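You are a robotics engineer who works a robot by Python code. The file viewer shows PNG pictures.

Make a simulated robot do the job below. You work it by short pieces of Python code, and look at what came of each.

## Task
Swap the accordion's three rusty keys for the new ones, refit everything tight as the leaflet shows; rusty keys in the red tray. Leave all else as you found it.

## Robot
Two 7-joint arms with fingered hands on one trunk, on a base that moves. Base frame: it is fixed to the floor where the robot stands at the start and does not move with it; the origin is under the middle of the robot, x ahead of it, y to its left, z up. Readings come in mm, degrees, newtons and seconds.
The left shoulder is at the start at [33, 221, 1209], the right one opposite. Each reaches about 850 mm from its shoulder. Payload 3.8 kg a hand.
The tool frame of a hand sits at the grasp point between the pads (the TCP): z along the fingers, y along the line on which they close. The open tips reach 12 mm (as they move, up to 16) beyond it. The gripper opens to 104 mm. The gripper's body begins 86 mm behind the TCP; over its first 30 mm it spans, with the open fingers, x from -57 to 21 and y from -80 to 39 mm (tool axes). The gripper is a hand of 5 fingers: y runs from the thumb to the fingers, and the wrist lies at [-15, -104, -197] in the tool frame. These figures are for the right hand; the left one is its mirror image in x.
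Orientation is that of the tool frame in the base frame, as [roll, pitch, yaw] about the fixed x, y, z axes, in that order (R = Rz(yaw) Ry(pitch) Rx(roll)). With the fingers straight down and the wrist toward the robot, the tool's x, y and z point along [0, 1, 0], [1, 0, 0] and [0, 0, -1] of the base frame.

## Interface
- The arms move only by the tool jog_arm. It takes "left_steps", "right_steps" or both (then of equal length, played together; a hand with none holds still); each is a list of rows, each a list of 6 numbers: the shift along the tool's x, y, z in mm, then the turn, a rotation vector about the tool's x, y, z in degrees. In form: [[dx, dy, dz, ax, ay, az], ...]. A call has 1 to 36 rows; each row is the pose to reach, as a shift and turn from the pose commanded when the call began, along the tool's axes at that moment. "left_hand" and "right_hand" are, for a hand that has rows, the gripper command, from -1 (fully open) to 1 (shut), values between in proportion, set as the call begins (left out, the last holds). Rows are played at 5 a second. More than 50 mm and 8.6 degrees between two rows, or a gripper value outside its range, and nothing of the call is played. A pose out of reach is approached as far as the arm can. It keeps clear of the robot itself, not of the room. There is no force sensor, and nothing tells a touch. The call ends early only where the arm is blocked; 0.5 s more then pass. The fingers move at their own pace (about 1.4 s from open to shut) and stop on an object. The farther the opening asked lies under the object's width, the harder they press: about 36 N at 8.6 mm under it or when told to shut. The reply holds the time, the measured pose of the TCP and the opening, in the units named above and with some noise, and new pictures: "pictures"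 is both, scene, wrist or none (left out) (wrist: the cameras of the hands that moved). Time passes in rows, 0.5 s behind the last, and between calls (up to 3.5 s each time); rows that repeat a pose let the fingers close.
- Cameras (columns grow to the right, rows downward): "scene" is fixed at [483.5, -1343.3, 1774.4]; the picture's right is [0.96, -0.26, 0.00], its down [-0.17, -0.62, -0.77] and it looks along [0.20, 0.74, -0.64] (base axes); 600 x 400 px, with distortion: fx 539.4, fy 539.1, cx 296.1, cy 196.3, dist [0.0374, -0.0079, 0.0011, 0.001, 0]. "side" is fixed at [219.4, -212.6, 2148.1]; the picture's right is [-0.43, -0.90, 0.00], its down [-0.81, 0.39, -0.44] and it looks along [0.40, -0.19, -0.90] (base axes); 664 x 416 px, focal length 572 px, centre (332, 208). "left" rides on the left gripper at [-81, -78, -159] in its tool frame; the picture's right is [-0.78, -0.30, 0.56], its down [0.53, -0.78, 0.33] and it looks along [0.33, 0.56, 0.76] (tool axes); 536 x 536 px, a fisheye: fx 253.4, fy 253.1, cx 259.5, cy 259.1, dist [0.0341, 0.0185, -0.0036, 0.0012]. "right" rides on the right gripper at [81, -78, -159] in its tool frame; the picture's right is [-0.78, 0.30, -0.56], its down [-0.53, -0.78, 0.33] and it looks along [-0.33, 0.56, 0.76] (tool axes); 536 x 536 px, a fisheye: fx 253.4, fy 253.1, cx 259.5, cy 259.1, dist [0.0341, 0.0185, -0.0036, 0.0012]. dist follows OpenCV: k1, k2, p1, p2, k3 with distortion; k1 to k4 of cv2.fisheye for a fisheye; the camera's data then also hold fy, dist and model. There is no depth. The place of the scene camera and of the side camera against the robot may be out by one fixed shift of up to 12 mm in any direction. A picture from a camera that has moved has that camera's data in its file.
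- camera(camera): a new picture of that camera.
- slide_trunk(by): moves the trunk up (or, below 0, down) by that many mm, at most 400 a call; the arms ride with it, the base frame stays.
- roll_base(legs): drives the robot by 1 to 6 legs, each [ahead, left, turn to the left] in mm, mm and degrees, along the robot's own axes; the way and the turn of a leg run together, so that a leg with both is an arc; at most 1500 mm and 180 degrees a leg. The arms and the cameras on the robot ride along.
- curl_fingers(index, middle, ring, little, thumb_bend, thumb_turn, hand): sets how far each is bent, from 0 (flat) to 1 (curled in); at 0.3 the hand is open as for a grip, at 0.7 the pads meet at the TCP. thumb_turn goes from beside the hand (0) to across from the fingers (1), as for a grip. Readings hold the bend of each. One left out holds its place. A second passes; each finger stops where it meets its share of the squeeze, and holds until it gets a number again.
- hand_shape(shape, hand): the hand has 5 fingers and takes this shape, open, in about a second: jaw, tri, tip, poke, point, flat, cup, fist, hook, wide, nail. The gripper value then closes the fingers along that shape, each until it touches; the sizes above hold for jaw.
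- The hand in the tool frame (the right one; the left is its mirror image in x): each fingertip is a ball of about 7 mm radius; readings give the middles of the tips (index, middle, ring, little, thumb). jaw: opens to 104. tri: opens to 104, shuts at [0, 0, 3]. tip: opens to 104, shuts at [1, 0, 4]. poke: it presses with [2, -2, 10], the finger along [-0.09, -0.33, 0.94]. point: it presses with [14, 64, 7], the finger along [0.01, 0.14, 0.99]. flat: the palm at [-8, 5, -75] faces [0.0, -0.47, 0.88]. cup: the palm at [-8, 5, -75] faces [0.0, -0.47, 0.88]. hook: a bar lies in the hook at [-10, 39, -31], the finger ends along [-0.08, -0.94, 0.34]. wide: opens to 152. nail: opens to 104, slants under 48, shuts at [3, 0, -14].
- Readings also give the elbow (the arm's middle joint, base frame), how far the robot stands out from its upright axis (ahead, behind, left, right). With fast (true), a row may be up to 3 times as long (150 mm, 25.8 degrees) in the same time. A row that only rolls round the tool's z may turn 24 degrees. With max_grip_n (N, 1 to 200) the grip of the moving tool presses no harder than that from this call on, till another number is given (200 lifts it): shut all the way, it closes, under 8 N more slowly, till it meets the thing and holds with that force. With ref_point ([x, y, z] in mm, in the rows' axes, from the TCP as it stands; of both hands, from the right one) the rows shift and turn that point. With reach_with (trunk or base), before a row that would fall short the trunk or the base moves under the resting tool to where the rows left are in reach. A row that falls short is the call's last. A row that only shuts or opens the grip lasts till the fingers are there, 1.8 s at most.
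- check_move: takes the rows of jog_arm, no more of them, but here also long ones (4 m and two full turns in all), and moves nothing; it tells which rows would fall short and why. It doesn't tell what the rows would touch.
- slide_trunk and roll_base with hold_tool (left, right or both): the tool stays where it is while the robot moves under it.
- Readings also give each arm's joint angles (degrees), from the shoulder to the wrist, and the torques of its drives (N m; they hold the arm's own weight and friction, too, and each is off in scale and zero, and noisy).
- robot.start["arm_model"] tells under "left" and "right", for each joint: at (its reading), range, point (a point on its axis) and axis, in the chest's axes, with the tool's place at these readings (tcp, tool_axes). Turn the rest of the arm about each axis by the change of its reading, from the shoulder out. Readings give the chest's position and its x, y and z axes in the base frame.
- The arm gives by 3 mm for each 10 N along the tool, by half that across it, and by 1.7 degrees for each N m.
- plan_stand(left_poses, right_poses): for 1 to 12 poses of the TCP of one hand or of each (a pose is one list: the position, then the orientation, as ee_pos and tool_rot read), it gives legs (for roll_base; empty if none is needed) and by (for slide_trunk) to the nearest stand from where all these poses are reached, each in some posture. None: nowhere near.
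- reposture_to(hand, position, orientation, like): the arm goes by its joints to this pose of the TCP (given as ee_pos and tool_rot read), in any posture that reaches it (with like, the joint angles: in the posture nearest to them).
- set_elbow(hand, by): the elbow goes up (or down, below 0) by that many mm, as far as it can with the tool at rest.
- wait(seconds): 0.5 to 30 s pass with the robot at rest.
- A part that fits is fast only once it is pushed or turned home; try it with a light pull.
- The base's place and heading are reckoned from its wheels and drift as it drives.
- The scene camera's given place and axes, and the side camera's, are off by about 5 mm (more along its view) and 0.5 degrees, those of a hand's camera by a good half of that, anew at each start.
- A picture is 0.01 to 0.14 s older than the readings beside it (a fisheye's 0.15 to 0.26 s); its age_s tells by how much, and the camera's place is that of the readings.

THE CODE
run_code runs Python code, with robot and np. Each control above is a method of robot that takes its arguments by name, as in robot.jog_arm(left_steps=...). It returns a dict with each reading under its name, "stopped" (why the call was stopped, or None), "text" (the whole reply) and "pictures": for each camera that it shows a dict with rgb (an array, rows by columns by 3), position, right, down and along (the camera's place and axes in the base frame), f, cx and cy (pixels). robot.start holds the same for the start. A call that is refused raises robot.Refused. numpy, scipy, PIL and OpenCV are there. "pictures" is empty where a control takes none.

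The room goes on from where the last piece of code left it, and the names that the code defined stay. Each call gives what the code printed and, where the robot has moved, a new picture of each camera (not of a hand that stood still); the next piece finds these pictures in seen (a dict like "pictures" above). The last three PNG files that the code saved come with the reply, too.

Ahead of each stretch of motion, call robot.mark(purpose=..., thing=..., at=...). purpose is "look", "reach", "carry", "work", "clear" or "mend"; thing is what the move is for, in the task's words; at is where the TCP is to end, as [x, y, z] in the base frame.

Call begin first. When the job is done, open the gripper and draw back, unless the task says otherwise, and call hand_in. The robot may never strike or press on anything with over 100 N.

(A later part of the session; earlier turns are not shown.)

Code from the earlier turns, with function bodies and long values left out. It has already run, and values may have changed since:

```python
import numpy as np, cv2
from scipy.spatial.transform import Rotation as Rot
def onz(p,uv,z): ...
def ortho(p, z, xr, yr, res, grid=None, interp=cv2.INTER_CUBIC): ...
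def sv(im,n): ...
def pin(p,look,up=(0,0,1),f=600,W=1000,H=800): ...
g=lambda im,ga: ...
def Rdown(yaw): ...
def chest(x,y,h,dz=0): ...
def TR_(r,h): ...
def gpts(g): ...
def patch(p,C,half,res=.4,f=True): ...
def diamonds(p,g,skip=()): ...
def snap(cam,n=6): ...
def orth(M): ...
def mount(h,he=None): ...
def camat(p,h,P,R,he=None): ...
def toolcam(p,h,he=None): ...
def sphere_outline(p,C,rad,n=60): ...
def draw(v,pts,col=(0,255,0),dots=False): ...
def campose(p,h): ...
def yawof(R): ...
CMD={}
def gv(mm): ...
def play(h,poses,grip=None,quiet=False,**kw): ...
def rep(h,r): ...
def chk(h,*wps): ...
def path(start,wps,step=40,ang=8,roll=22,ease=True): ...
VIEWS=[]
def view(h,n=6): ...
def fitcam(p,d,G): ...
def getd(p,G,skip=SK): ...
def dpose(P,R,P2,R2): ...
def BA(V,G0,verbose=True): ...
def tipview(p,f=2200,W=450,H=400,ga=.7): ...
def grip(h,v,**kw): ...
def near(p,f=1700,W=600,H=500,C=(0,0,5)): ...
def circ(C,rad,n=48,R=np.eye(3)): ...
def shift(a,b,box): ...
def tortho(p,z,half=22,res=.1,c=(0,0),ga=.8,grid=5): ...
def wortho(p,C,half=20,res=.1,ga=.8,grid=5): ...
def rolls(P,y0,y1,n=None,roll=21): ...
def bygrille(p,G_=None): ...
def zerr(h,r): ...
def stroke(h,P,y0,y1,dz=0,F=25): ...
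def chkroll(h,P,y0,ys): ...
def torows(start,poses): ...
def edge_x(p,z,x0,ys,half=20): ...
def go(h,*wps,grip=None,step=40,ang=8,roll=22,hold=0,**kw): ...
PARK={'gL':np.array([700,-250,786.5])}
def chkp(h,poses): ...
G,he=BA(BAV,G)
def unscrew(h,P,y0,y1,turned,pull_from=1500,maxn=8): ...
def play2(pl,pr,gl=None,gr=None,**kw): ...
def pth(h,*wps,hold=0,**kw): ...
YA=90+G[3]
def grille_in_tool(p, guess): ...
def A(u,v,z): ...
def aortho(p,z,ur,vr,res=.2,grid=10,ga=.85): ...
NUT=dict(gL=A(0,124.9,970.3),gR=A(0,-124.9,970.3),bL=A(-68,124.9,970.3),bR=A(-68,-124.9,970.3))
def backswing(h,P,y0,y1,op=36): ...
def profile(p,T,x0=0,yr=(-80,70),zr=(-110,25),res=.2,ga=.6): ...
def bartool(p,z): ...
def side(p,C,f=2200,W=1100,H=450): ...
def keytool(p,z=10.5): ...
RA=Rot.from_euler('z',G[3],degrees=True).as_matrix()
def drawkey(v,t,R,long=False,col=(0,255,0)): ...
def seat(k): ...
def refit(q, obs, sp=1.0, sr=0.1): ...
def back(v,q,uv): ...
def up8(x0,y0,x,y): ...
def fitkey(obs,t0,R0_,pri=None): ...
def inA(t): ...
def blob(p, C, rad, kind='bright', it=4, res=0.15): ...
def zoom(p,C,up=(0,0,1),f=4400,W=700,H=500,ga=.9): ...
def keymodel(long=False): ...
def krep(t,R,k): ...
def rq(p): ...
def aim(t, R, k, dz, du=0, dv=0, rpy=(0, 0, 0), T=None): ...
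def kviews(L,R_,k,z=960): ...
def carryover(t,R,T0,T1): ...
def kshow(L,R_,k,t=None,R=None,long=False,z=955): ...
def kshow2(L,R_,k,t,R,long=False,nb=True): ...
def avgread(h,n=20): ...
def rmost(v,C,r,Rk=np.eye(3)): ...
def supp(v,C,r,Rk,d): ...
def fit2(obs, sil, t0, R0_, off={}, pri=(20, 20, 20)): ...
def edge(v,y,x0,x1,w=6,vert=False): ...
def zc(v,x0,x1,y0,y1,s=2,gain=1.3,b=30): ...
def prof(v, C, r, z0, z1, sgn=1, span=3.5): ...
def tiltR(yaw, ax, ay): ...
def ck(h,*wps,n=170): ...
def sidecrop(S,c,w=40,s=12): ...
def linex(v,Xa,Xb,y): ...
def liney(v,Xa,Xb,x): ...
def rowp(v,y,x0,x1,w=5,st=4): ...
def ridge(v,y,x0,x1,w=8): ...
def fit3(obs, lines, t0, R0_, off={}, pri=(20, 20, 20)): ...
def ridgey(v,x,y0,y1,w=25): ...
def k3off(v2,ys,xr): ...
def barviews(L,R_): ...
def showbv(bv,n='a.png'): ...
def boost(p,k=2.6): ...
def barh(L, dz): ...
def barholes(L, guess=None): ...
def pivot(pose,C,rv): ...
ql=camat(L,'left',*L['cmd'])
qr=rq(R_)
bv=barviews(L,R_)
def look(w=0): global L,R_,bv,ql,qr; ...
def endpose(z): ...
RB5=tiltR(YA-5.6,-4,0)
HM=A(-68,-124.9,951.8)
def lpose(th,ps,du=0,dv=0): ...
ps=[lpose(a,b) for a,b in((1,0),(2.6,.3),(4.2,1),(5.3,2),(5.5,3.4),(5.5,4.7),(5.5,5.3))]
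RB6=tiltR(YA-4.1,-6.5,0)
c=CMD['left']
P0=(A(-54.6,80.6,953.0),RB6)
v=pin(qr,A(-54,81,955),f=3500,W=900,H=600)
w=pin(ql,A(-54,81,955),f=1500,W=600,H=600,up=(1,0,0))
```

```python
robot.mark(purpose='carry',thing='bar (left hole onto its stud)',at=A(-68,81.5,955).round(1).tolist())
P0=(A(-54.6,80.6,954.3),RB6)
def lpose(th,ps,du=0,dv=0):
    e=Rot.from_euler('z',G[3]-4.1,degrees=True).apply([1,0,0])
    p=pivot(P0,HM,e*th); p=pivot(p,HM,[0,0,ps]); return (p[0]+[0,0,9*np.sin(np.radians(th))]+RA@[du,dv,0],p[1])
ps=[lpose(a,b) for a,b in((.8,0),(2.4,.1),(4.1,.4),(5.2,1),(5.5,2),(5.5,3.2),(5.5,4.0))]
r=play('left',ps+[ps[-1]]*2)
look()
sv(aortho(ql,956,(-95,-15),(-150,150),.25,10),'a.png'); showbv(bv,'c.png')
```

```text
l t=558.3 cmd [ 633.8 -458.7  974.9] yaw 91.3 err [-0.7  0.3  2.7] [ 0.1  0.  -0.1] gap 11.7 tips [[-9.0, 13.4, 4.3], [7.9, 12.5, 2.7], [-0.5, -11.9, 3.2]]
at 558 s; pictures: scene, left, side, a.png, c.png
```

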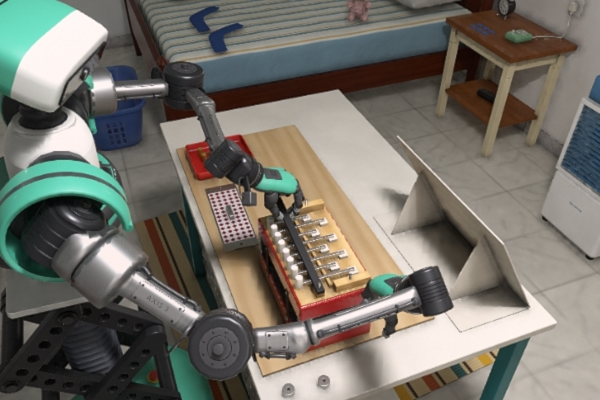

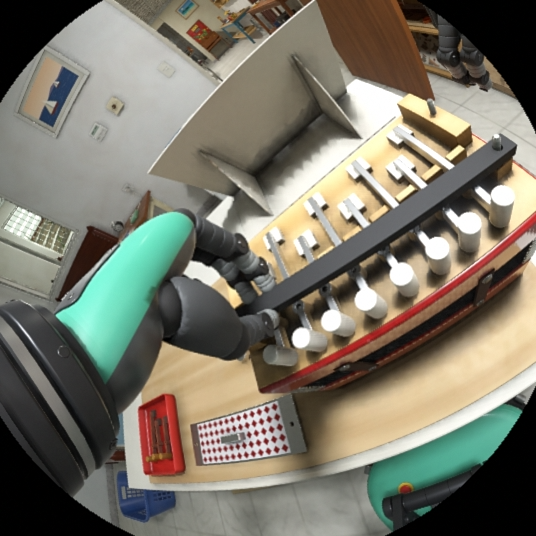

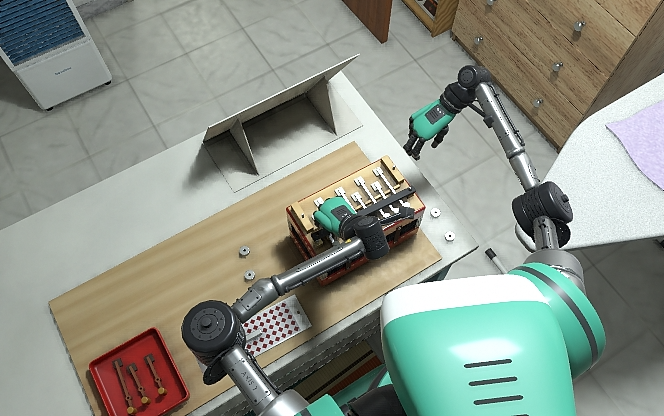

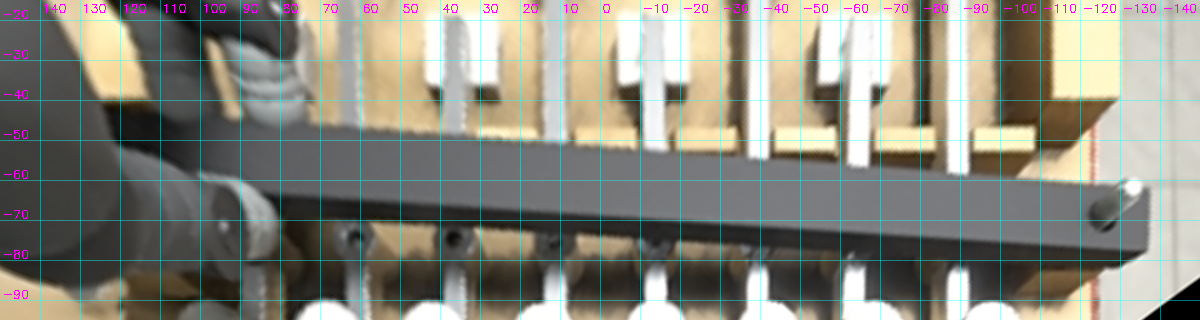

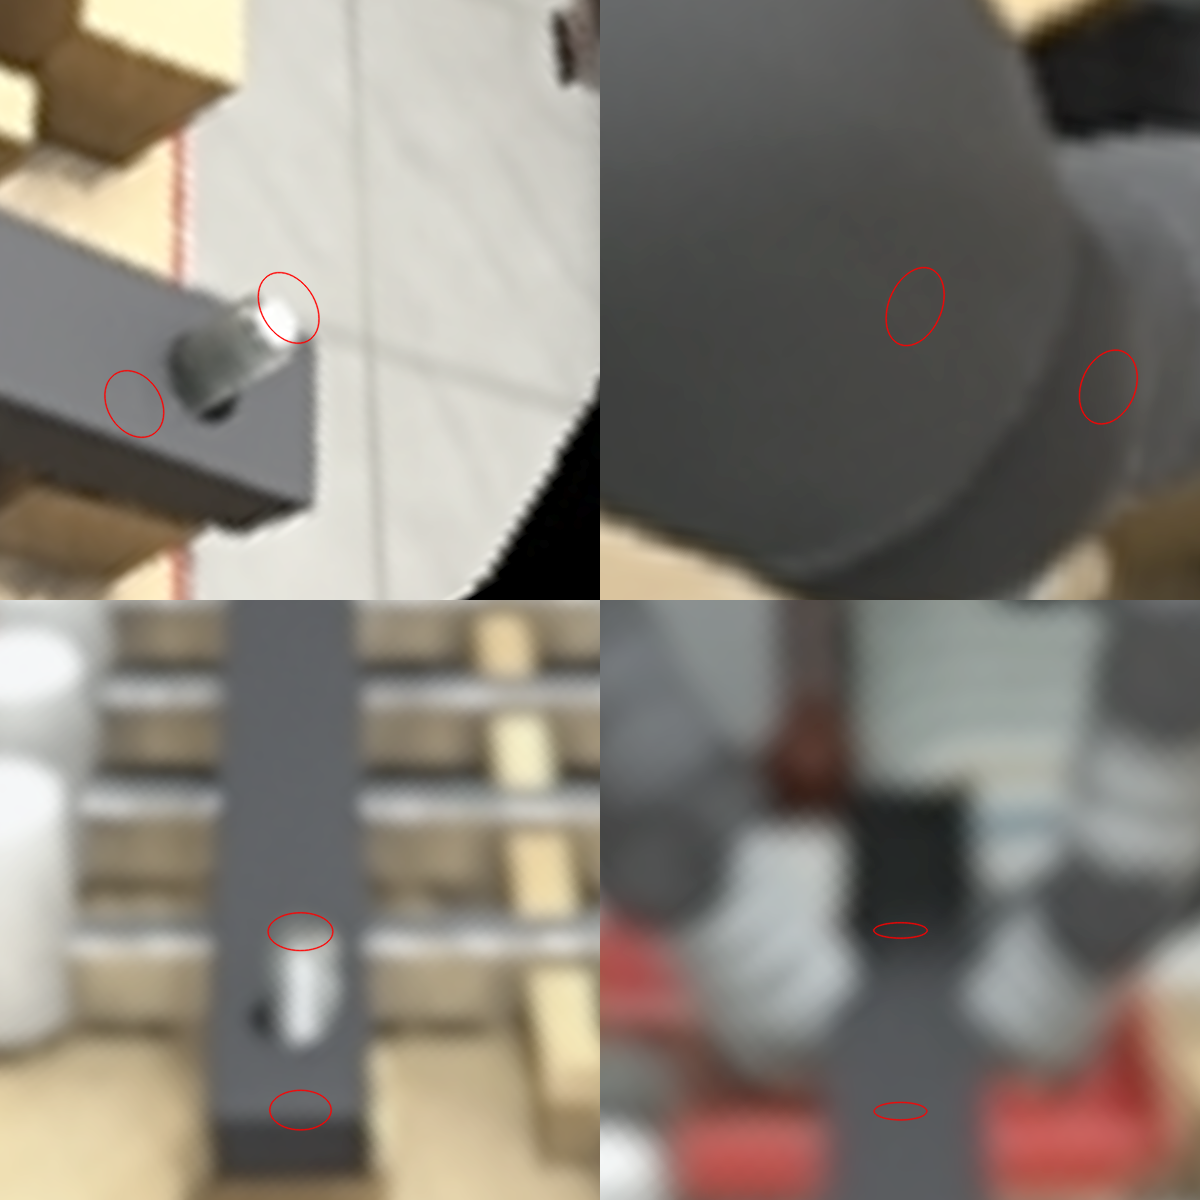

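```python
ps=[lpose(a,4.12,0,.4) for a in(5.2,4.8,4.4,3.9)]
r=play('left',ps+[ps[-1]]*2)
look()
showbv(bv,'c.png')
print(inA(onz(bv[3],(303,200),981)))
```

```text
l t=559.6 cmd [ 633.3 -457.7  968.9] yaw 91.4 err [-0.8 -0.3  0.2] [ 0.3  0.  -0.1] gap 11.6 tips [[-9.6, 13.3, 4.2], [7.9, 12.5, 2.7], [-0.5, -11.9, 3.2]]
[-67.62 134.65 981.  ]
at 560 s; pictures: scene, left, side, c.png
```

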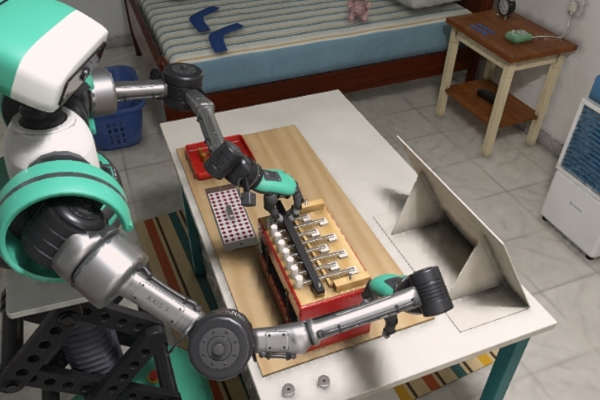

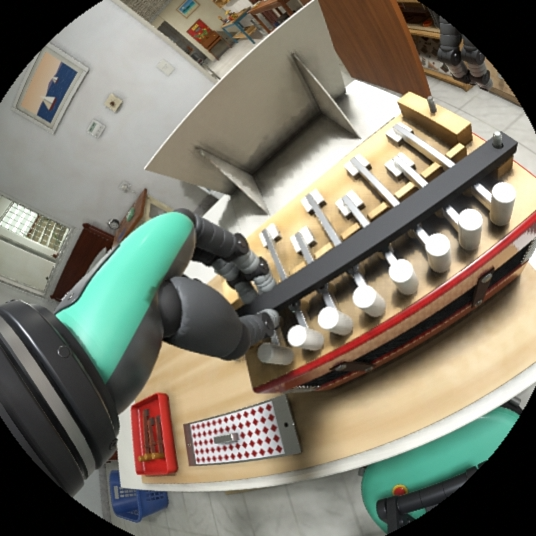

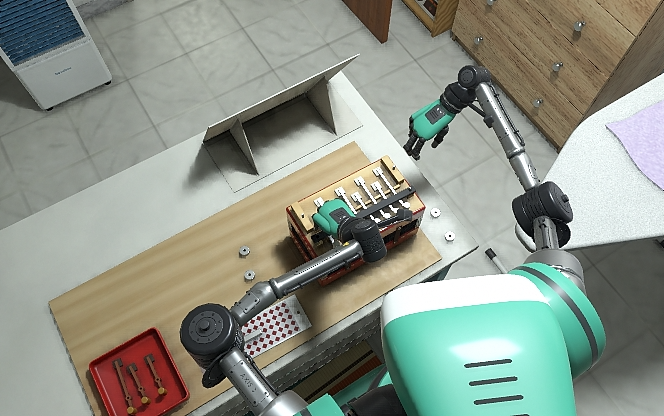

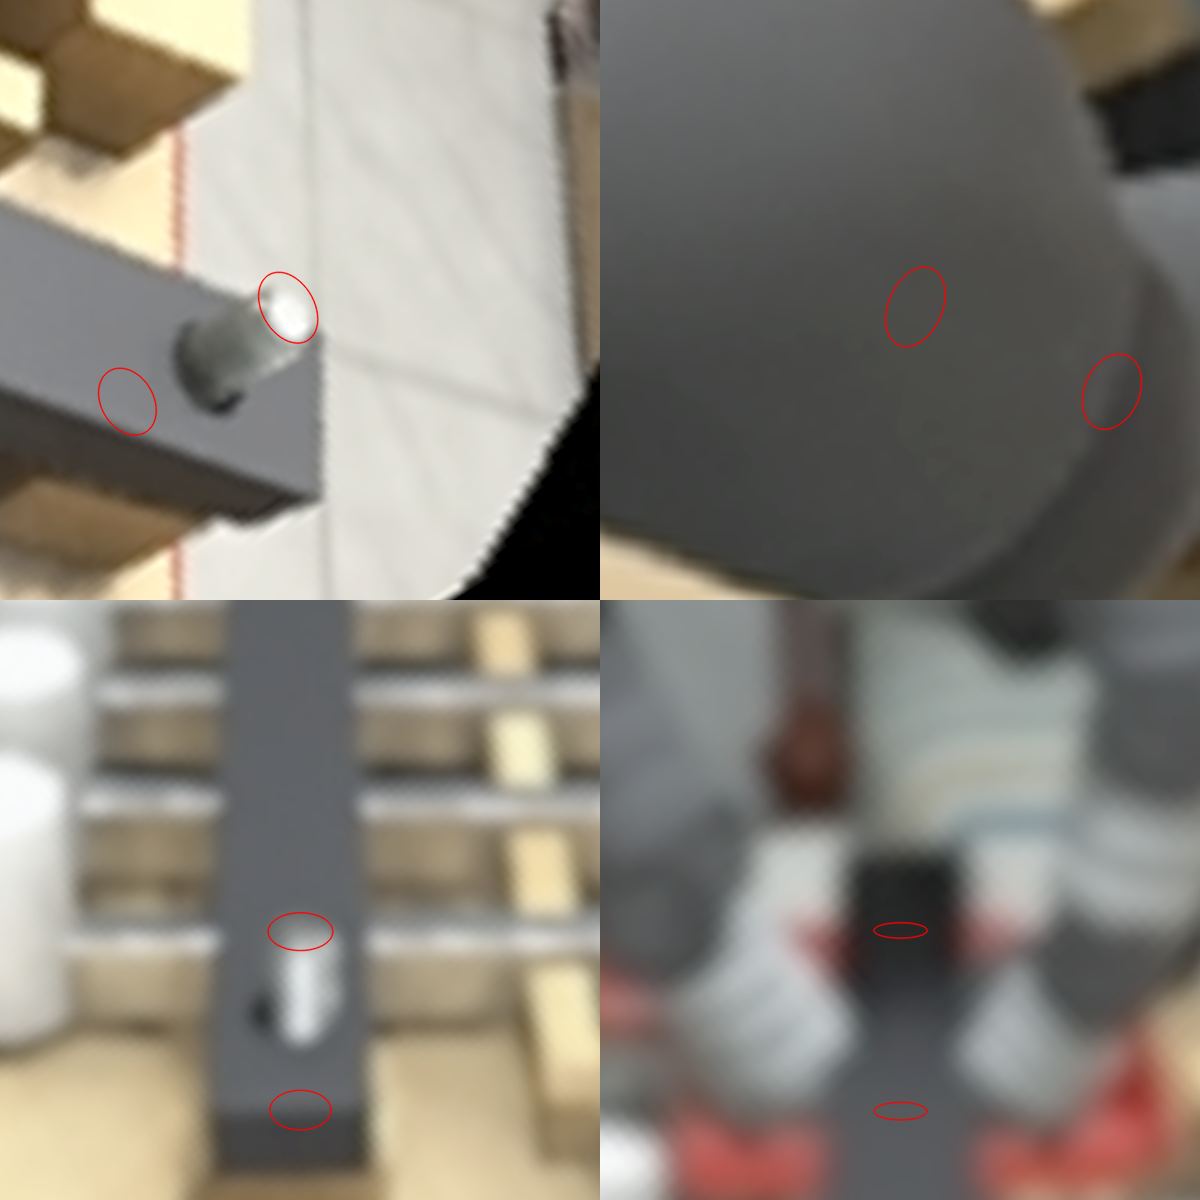

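```python
ps=[lpose(a,4.1,0,.3) for a in(3,2,1,.3,0)]
r=play('left',ps+[ps[-1]]*2)
look()
showbv(bv,'c.png')
```

```text
l t=561.1 cmd [ 633.4 -457.2  954.3] yaw 91.4 err [-1.1  0.1  0.4] [ 0.2 -0.2 -0.2] gap 11.6 tips [[-9.6, 13.3, 4.2], [7.9, 12.5, 2.7], [-0.5, -11.9, 3.2]]
at 561 s; pictures: scene, left, side, c.png
```

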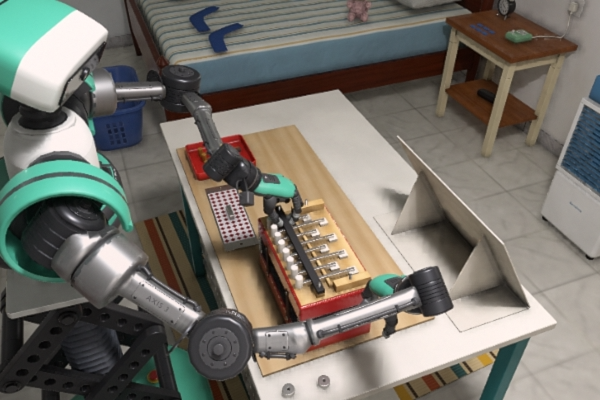

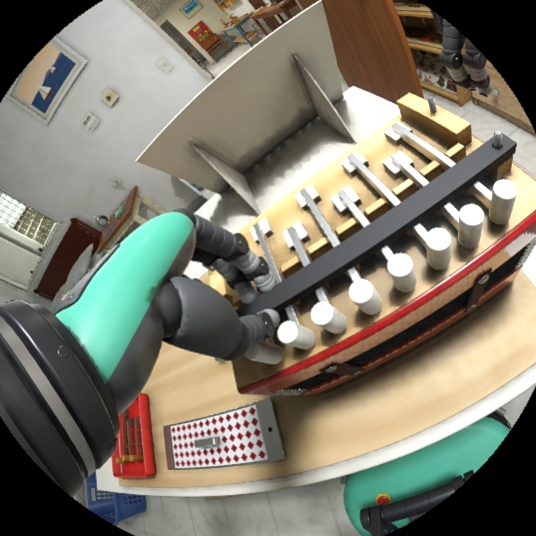

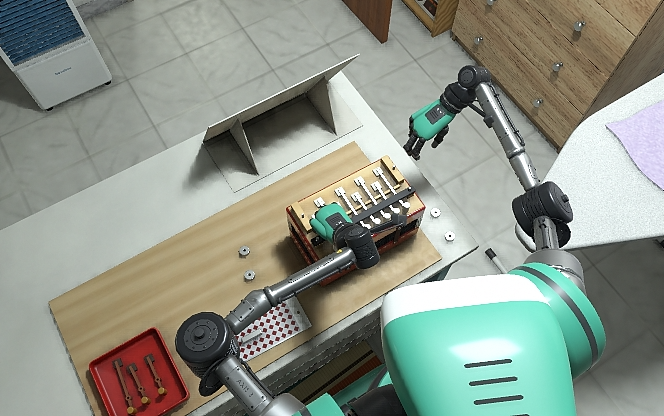

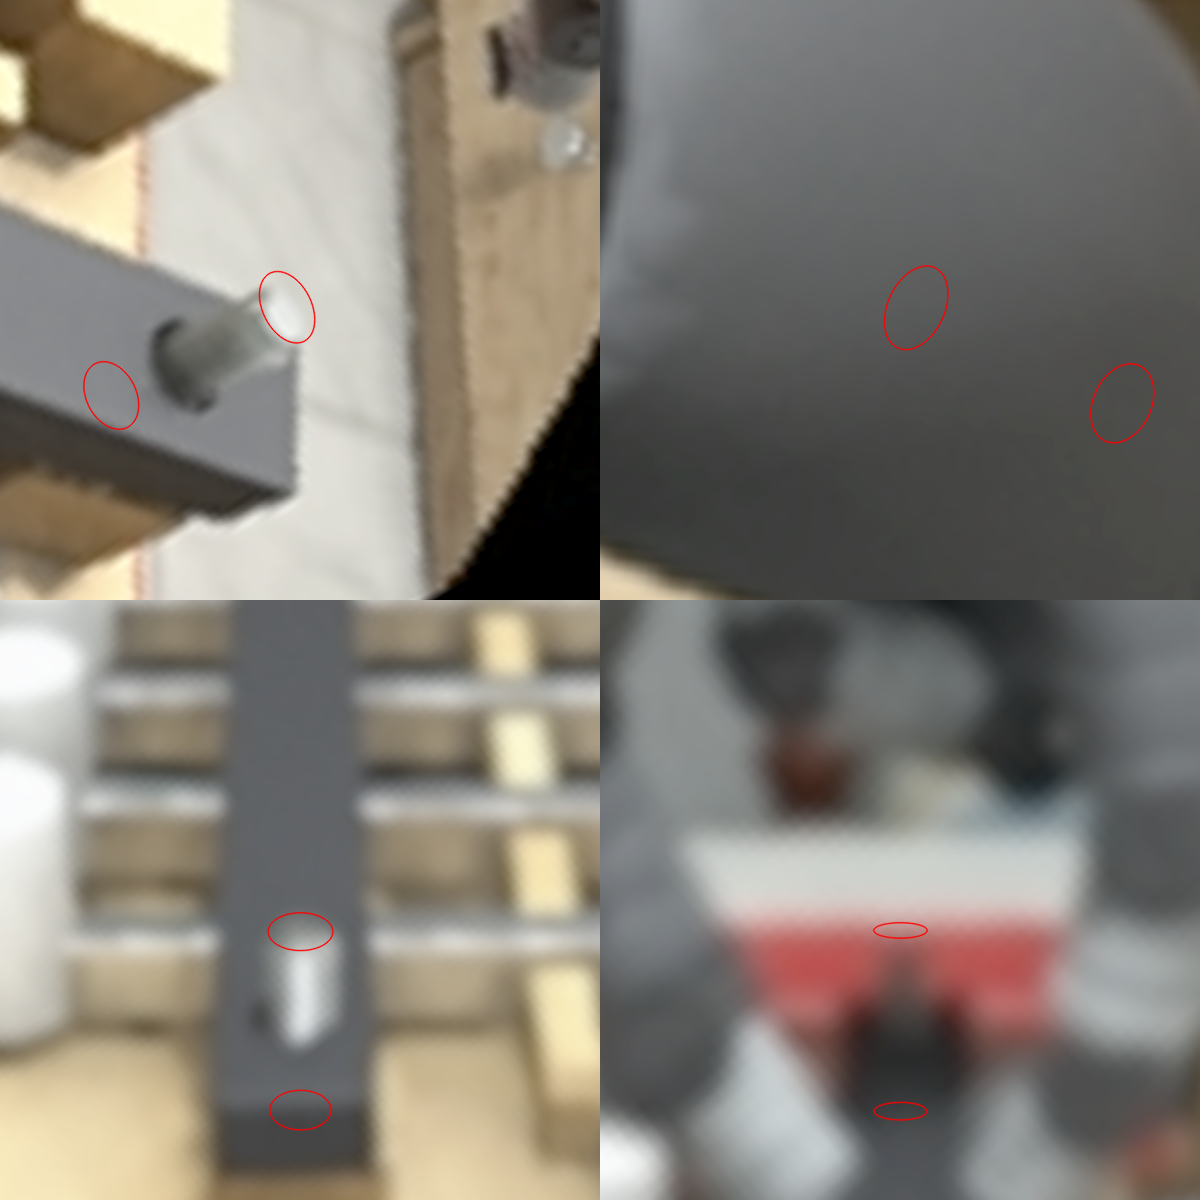

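```python
print(PARK); print(NUT)
ck('left',(CMD['left'][0]+[0,0,40],91.4),((720,-330,980),70),((765,-265,830),60),((765,-265,783),60))
ck('right',((660,-770,900),130),((620,-757,830),95),((620,-757,776),95))
sv(np.hstack([g(ortho(qr,780,(520,660),(-800,-710),.2,10),.8),g(ortho(camat(VIEWS[-14],'left',*VIEWS[-14]['cmd']),780,(520,660),(-800,-710),.2,10),.8)]),'a.png')
for i,v in enumerate(VIEWS[-20:]): print(i-20,v['h'],v['cmd'][0].round(0))
```

```text
{'gL': array([ 700. , -250. ,  786.5]), 'gR': array([ 545., -752.,  779.]), 'grille': array([ 555., -190.,  784.]), 'bL': array([ 765. , -265. ,  784.5]), 'bR': array([ 620., -757.,  777.]), 'bar': array([ 835. , -258. ,  781.5])}
{'gL': array([ 701.61, -411.95,  970.3 ]), 'gR': array([ 707.71, -661.68,  970.3 ]), 'bL': array([ 633.63, -413.61,  970.3 ]), 'bR': array([ 639.73, -663.33,  970.3 ])}
every row is in reach
every row is in reach
-20 left [ 847. -256.  830.]
-19 left [ 656. -538.  988.]
-18 right [ 725. -765.  935.]
-17 left [ 656. -538.  988.]
-16 left [ 655. -538.  969.]
-15 left [ 655. -538.  957.]
-14 left [ 654. -619.  956.]
-13 left [ 653. -617.  976.]
-12 left [ 644. -619.  975.]
-11 left [ 644. -619.  975.]
-10 left [ 644. -619.  975.]
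-9 left [ 644. -618.  968.]
-8 left [ 643. -619.  956.]
-7 left [ 656. -457.  964.]
-6 left [ 635. -458.  976.]
-5 left [ 649. -457.  953.]
-4 left [ 648. -458.  953.]
-3 left [ 634. -459.  975.]
-2 left [ 633. -458.  969.]
-1 left [ 633. -457.  954.]
at 561 s; pictures: scene, side, a.png
```

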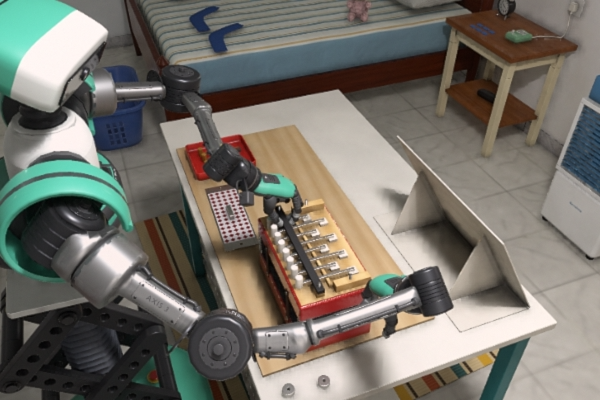

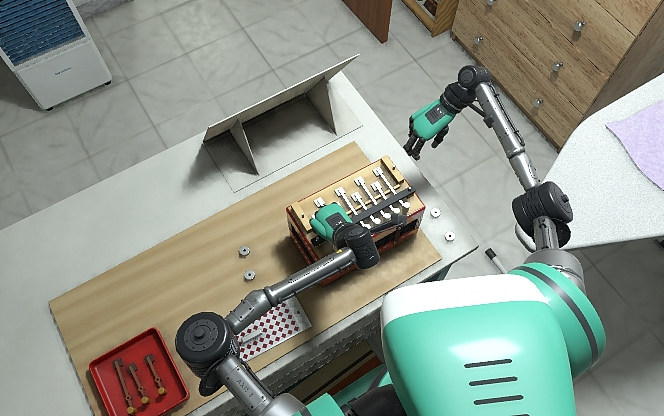

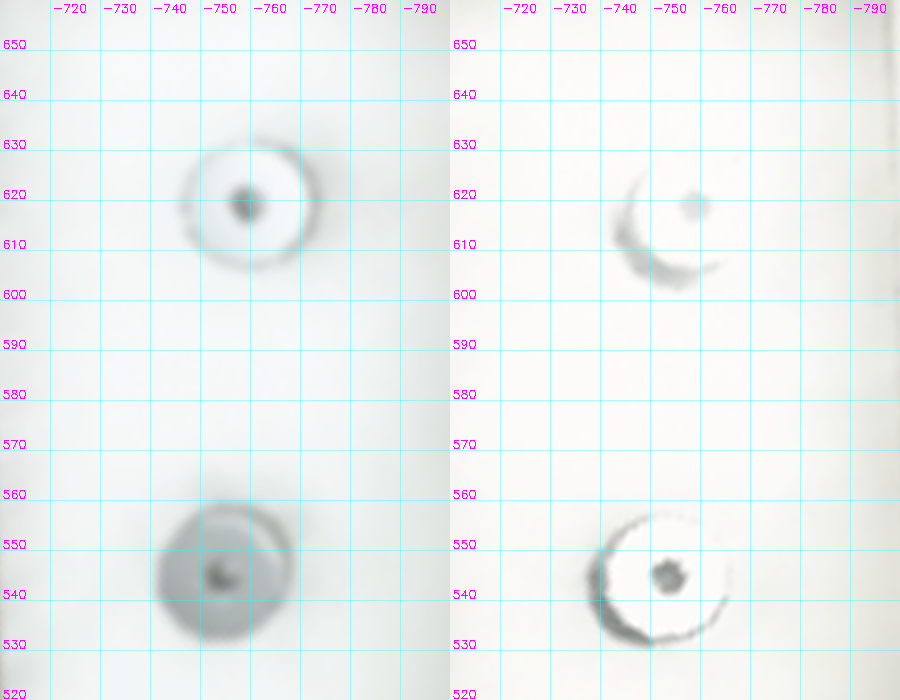

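```python
robot.mark(purpose='clear',thing='bar',at=(CMD['left'][0]+[2,0,30]).round(1).tolist())
c=CMD['left']
r=play('left',[c,(c[0]+[.5,0,2],c[1]),(c[0]+[1.5,0,12],c[1]),(c[0]+[3,2,30],tiltR(90,-4,0))],grip=gv(25),quiet=True)
robot.mark(purpose='reach',thing='left bar nut',at=[766,-266,783.5])
r=go('left',((660,-425,1005),85),((725,-325,985),70),((758,-275,900),62),((766,-266,812),60),grip=gv(40),hold=2)
L=view('left'); ql=camat(L,'left',*L['cmd'])
sv(np.hstack([wortho(ql,(766,-266,786),25),wortho(ql,(700,-250,786),25)]),'a.png')
R_=snap('right'); R_['cmd']=CMD['right']; R_['h']='right'; qr=rq(R_)
sv(g(pin(qr,A(-60,0,950),f=1300,W=1000,H=800)['rgb'],.8),'b.png')
```

```text
l t=566.2 cmd [ 766. -266.  812.] yaw 60.0 err [-0.3  0.7 -0.3] [ 0.  -0.1  0.2] gap 39.4 tips [[-9.2, 27.4, 3.7], [7.8, 27.5, 3.8], [-0.4, -28.2, 3.6]]
at 566 s; pictures: scene, left, side, a.png, b.png
```

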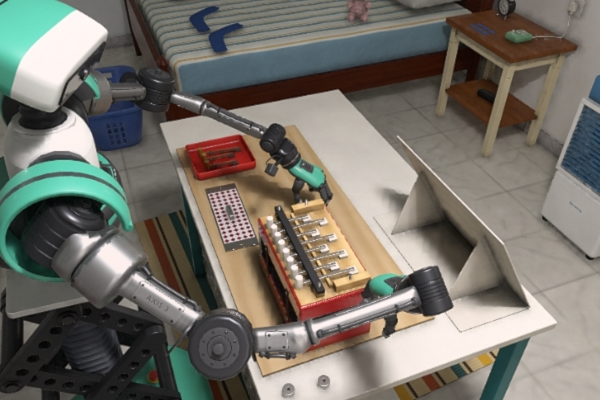

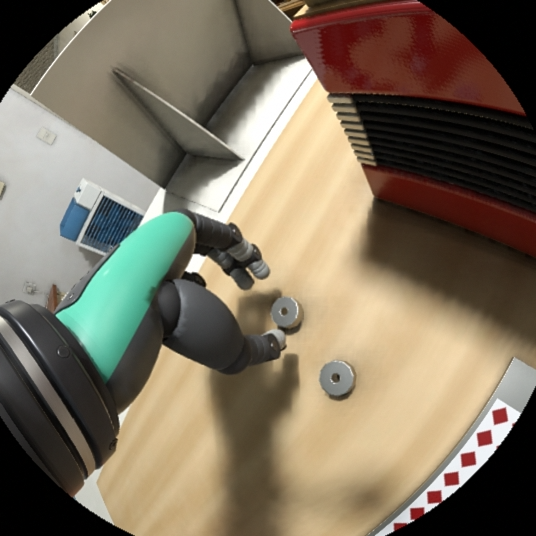

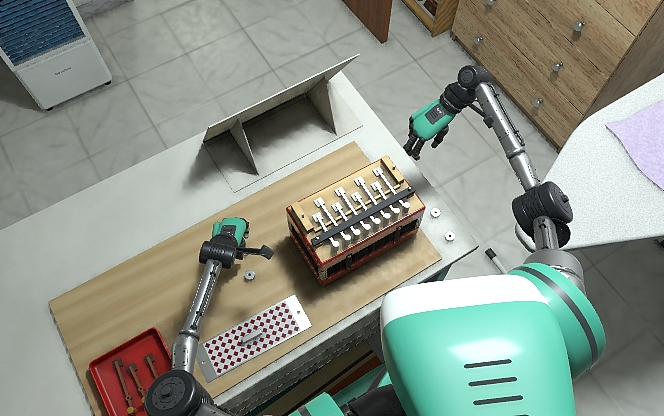

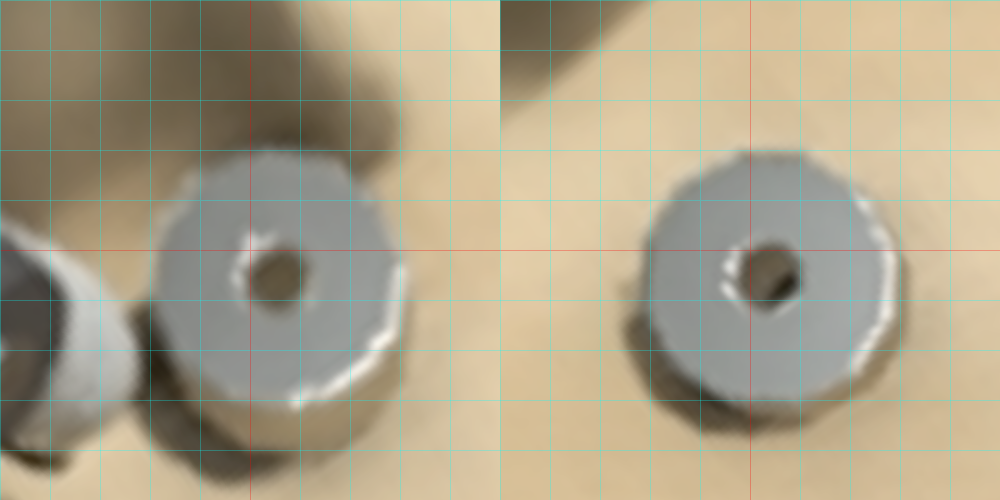

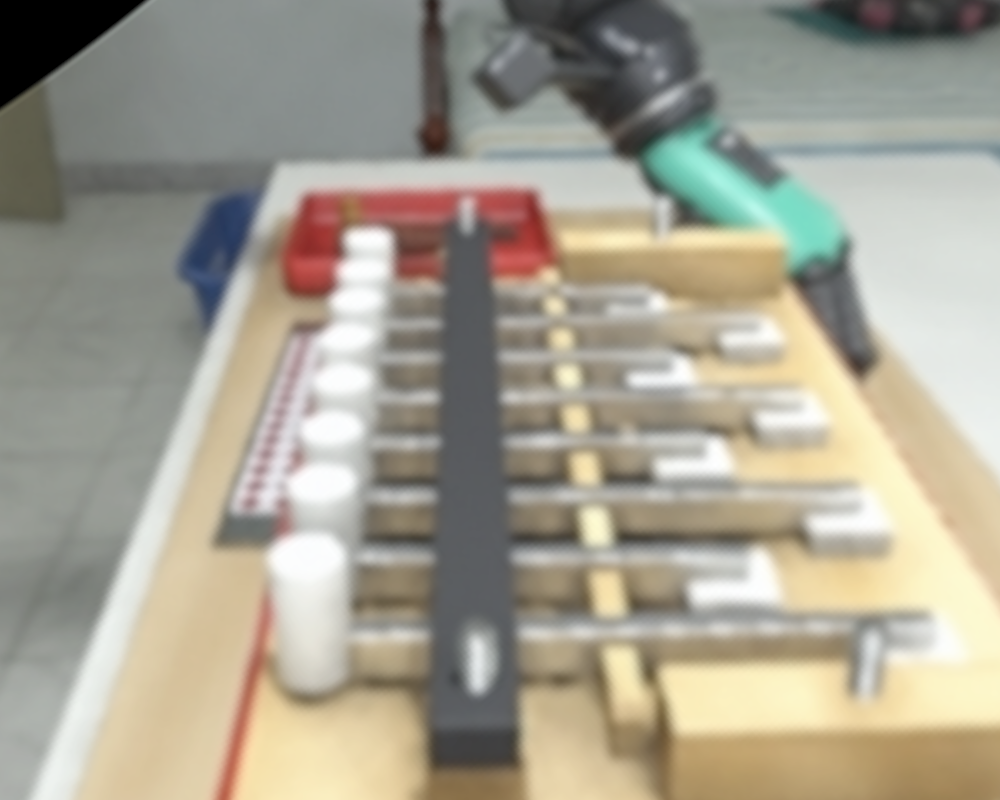

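```python
ims=[]
for i in range(-45,0):
    v=VIEWS[i]
    if v['h']=='left' and v['cmd'][0][1]>-330 and v['cmd'][0][2]<900:
        q=camat(v,'left',*v['cmd']); im=wortho(q,(765,-267,786),20,.2); cv2.putText(im,'%d %s'%(i,v['cmd'][0].round(0)),(2,12),0,.4,(255,0,0),1); ims.append(im); print(i,q['position'].round(0))
ims=ims[-12:]
while len(ims)%4: ims.append(ims[0]*0)
sv(np.vstack([np.hstack(ims[i:i+4]) for i in range(0,len(ims),4)]),'a.png')
```

```text
-39 [ 758. -338.  961.]
-38 [ 758. -338.  936.]
-37 [ 758. -338.  981.]
-30 [ 741. -334.  941.]
-29 [ 759. -334.  961.]
-28 [ 765. -333.  962.]
-27 [ 768. -333.  961.]
-26 [ 772. -333.  962.]
-25 [ 753. -333.  949.]
-24 [ 775. -333.  961.]
-23 [ 766. -339.  929.]
-22 [ 763. -339.  979.]
-21 [ 763. -339.  979.]
-1 [ 660. -297.  967.]
at 566 s; pictures: a.png
```

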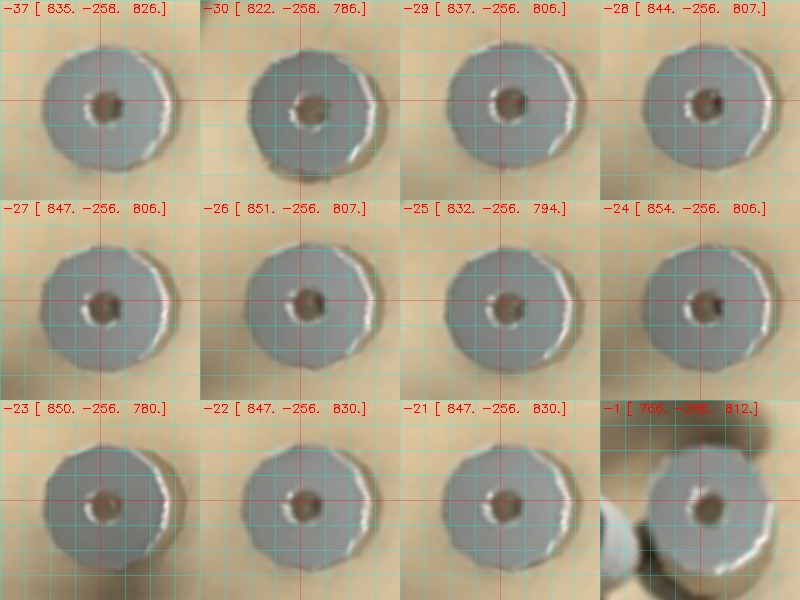

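```python
P=np.array([763.4,-268.5,783.4])
r=go('left',((763.6,-268.3,795),60),(P,60,6))
r=play('left',[CMD['left']]*2,grip=1,max_grip_n=20)
robot.mark(purpose='carry',thing='left bar nut',at=[632.8,-413.1,973])
r=go('left',(P+[0,0,14],60,8))
L=view('left'); sv(np.hstack([tortho(L,-2.3),tortho(L,10.7)]),'a.png')
ck('left',((750,-275,900),80),((700,-335,1000),110),((632.8,-413.1,1000),150),((632.8,-413.1,985),180))
```

```text
l t=567.2 cmd [ 763.4 -268.5  783.4] yaw 60.0 err [0.3 0.6 0. ] [ 0.  -0.1  0.2] gap 39.4 tips [[-9.2, 27.4, 3.7], [7.8, 27.5, 3.8], [-0.4, -28.2, 3.6]]
l t=568.7 cmd [ 763.4 -268.5  783.4] yaw 60.0 err [0.3 0.8 0. ] [ 0.  -0.1  0.2] gap 20.3 tips [[-8.8, 16.6, 4.9], [9.0, 16.0, 4.5], [-1.6, -15.2, 2.3]]
l t=569.8 cmd [ 763.4 -268.5  797.4] yaw 60.0 err [-0.7  1.6 -0.1] [ 0.  -0.1  0.2] gap 17.6 tips [[-8.7, 16.0, 3.5], [8.8, 15.2, 4.0], [-1.6, -15.6, 2.8]]
every row is in reach
at 570 s; pictures: scene, left, side, a.png
```

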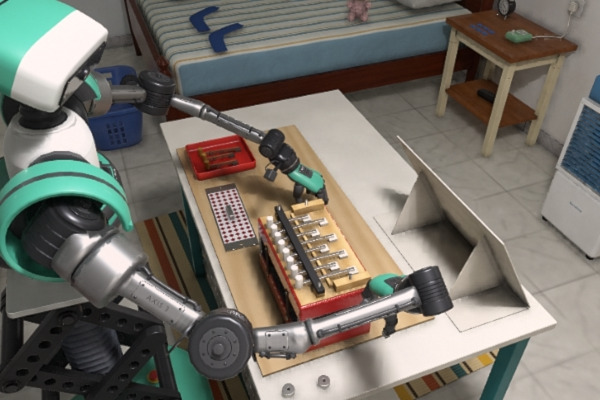

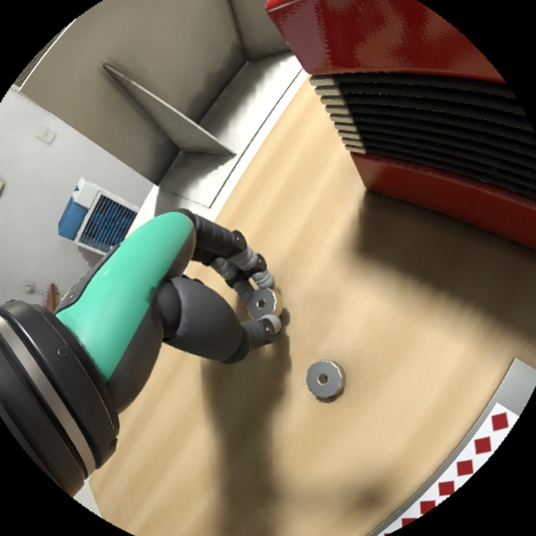

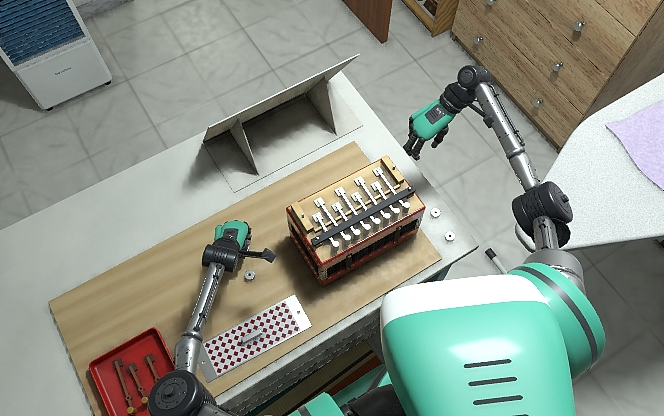

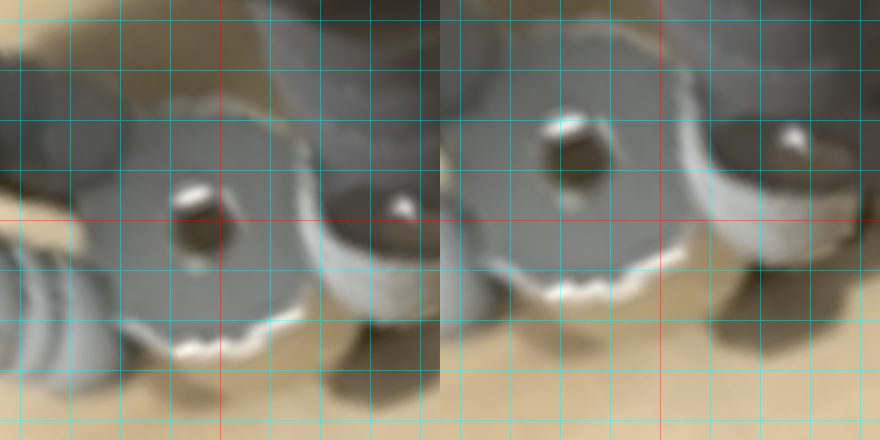

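```python
OFF=np.array([-.5,1.7,0]); SL=np.array([632.8,-413.1,0])
def over(S,z,y,off): return np.r_[S[:2],z]-Rdown(y)@off
r=go('left',((752,-272,900),85),((705,-325,1000),120),((645,-400,1003),165),(over(SL,990,182,OFF),182),(over(SL,982.5,182,OFF),182,5),hold=2)
def nutviews(h,u,v):
    global L,R_,ql,qr
    L=snap('left'); L['cmd']=CMD['left']; L['h']='left'; R_=snap('right'); R_['cmd']=CMD['right']; R_['h']='right'
    ql=camat(L,'left',*L['cmd']); qr=rq(R_)
    out=[]
    for q in (ql,qr):
        d=np.linalg.norm(q['position']-A(u,v,968))
        w=pin(q,A(u,v,968),f=11*d,W=600,H=600); w['rgb']=g(w['rgb'],.75).copy(); out.append(w)
    return out
def shownv(nv,u,v,n='a.png',zs=(957,968.5),ztool=None,h=None):
    ims=[]
    for w in nv:
        w=dict(w); w['rgb']=w['rgb'].copy()
        for z in zs: draw(w,circ(A(u,v,z),3),(255,0,0))
        ims.append(w['rgb'])
    sv(np.hstack(ims),n)
nv=nutviews('left',-68,124.9); shownv(nv,-68,124.9); sv(tortho(L,-2.3),'b.png')
```

```text
l t=574.4 cmd [ 632.4 -414.8  982.5] yaw -178.0 err [0.1 1.2 0.1] [ 0.1 -0.3 -0.2] gap 17.5 tips [[-7.9, 15.5, 3.8], [8.8, 15.2, 4.0], [1.1, -15.6, 2.8]]
at 574 s; pictures: scene, left, side, a.png, b.png
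```

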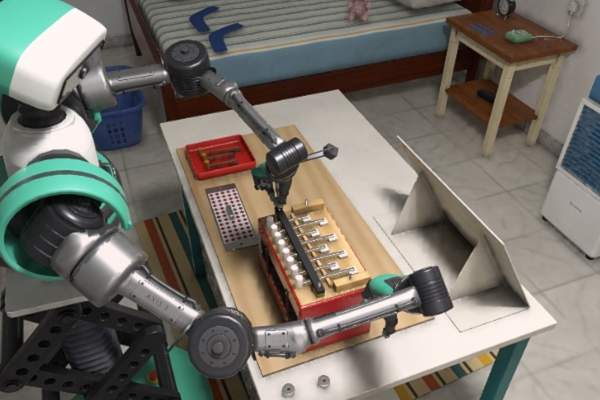

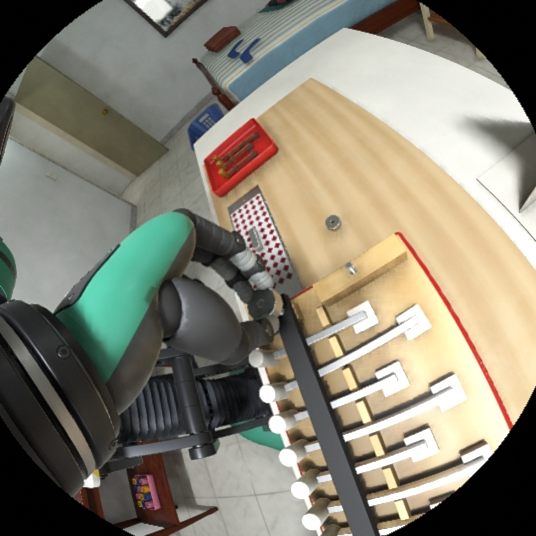

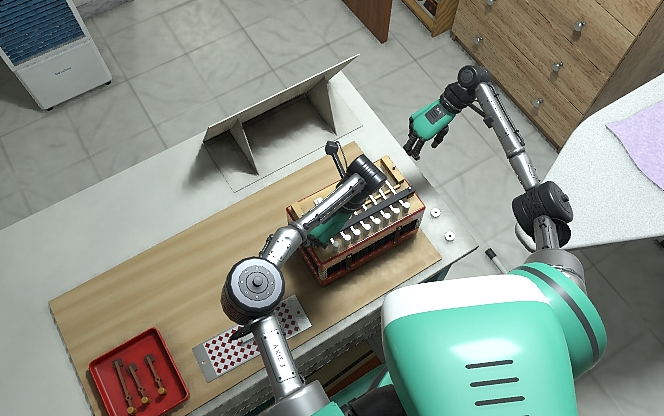

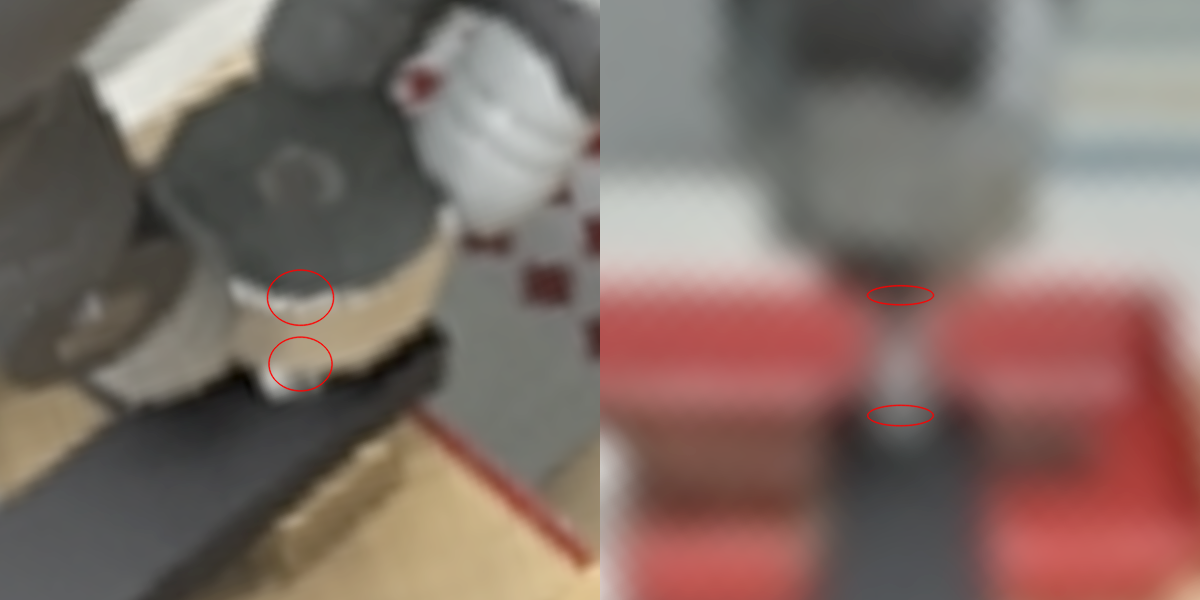

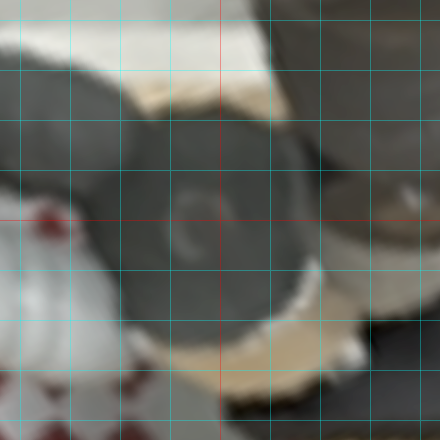

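```python
a=aortho(ql,956.7,(-90,10),(85,150),.12,5); b=aortho(ql,984.8,(-90,10),(85,150),.12,5)
sv(np.hstack([a,b]),'a.png')
print(inA(over(SL,982.5,182,OFF)+Rdown(182)@OFF))
```

```text
[-68.82 125.43 982.5 ]
at 574 s; pictures: a.png
```

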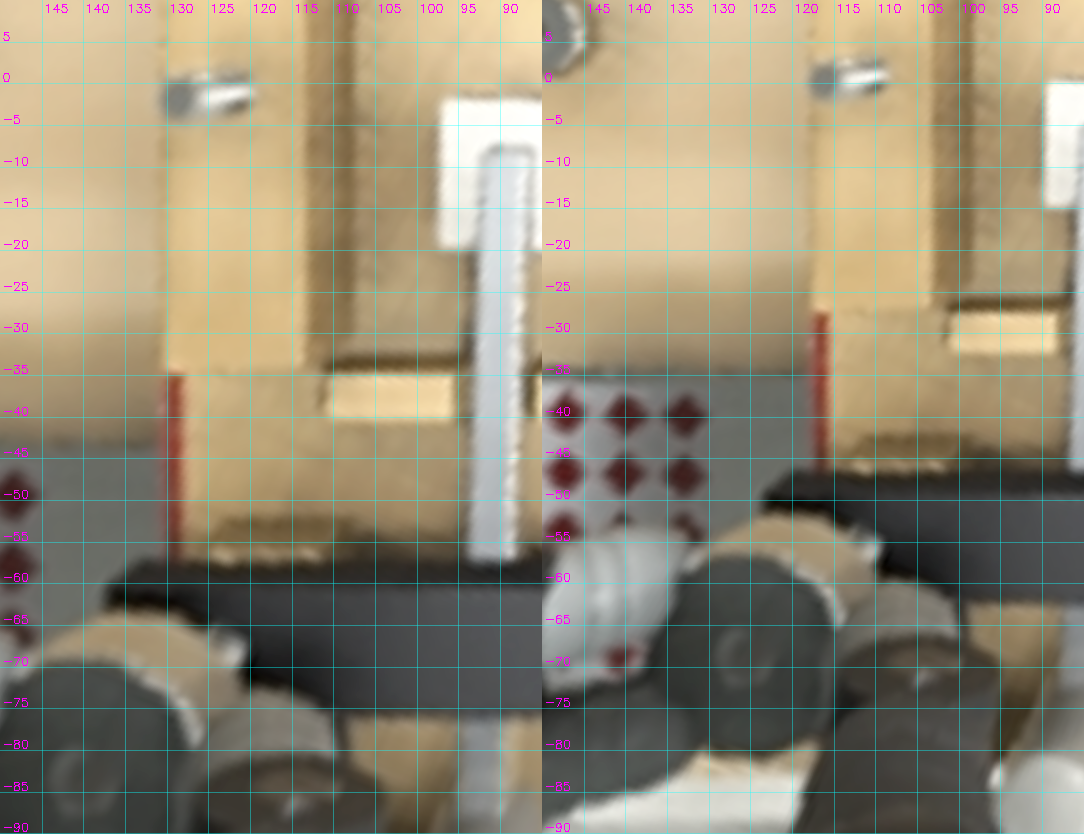

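```python
c=CMD['left']; P=c[0]+RA@[.5,-1.4,0]
r=go('left',(P+[0,0,-1],182),(P+[0,0,-7],182,2),hold=2)
print(zerr('left',r))
nv=nutviews('left',-68,124.9); shownv(nv,-68,124.9); sv(tortho(L,-2.3),'b.png')
```

```text
l t=576.1 cmd [ 632.9 -416.2  975.5] yaw -178.0 err [-1.7  0.8  1.7] [ 0.2 -0.2 -0.2] gap 17.6 tips [[-7.9, 16.1, 2.9], [8.6, 14.5, 2.9], [1.1, -15.6, 2.8]]
[-0.76  1.36  0.72]
at 576 s; pictures: scene, left, side, a.png, b.png
```

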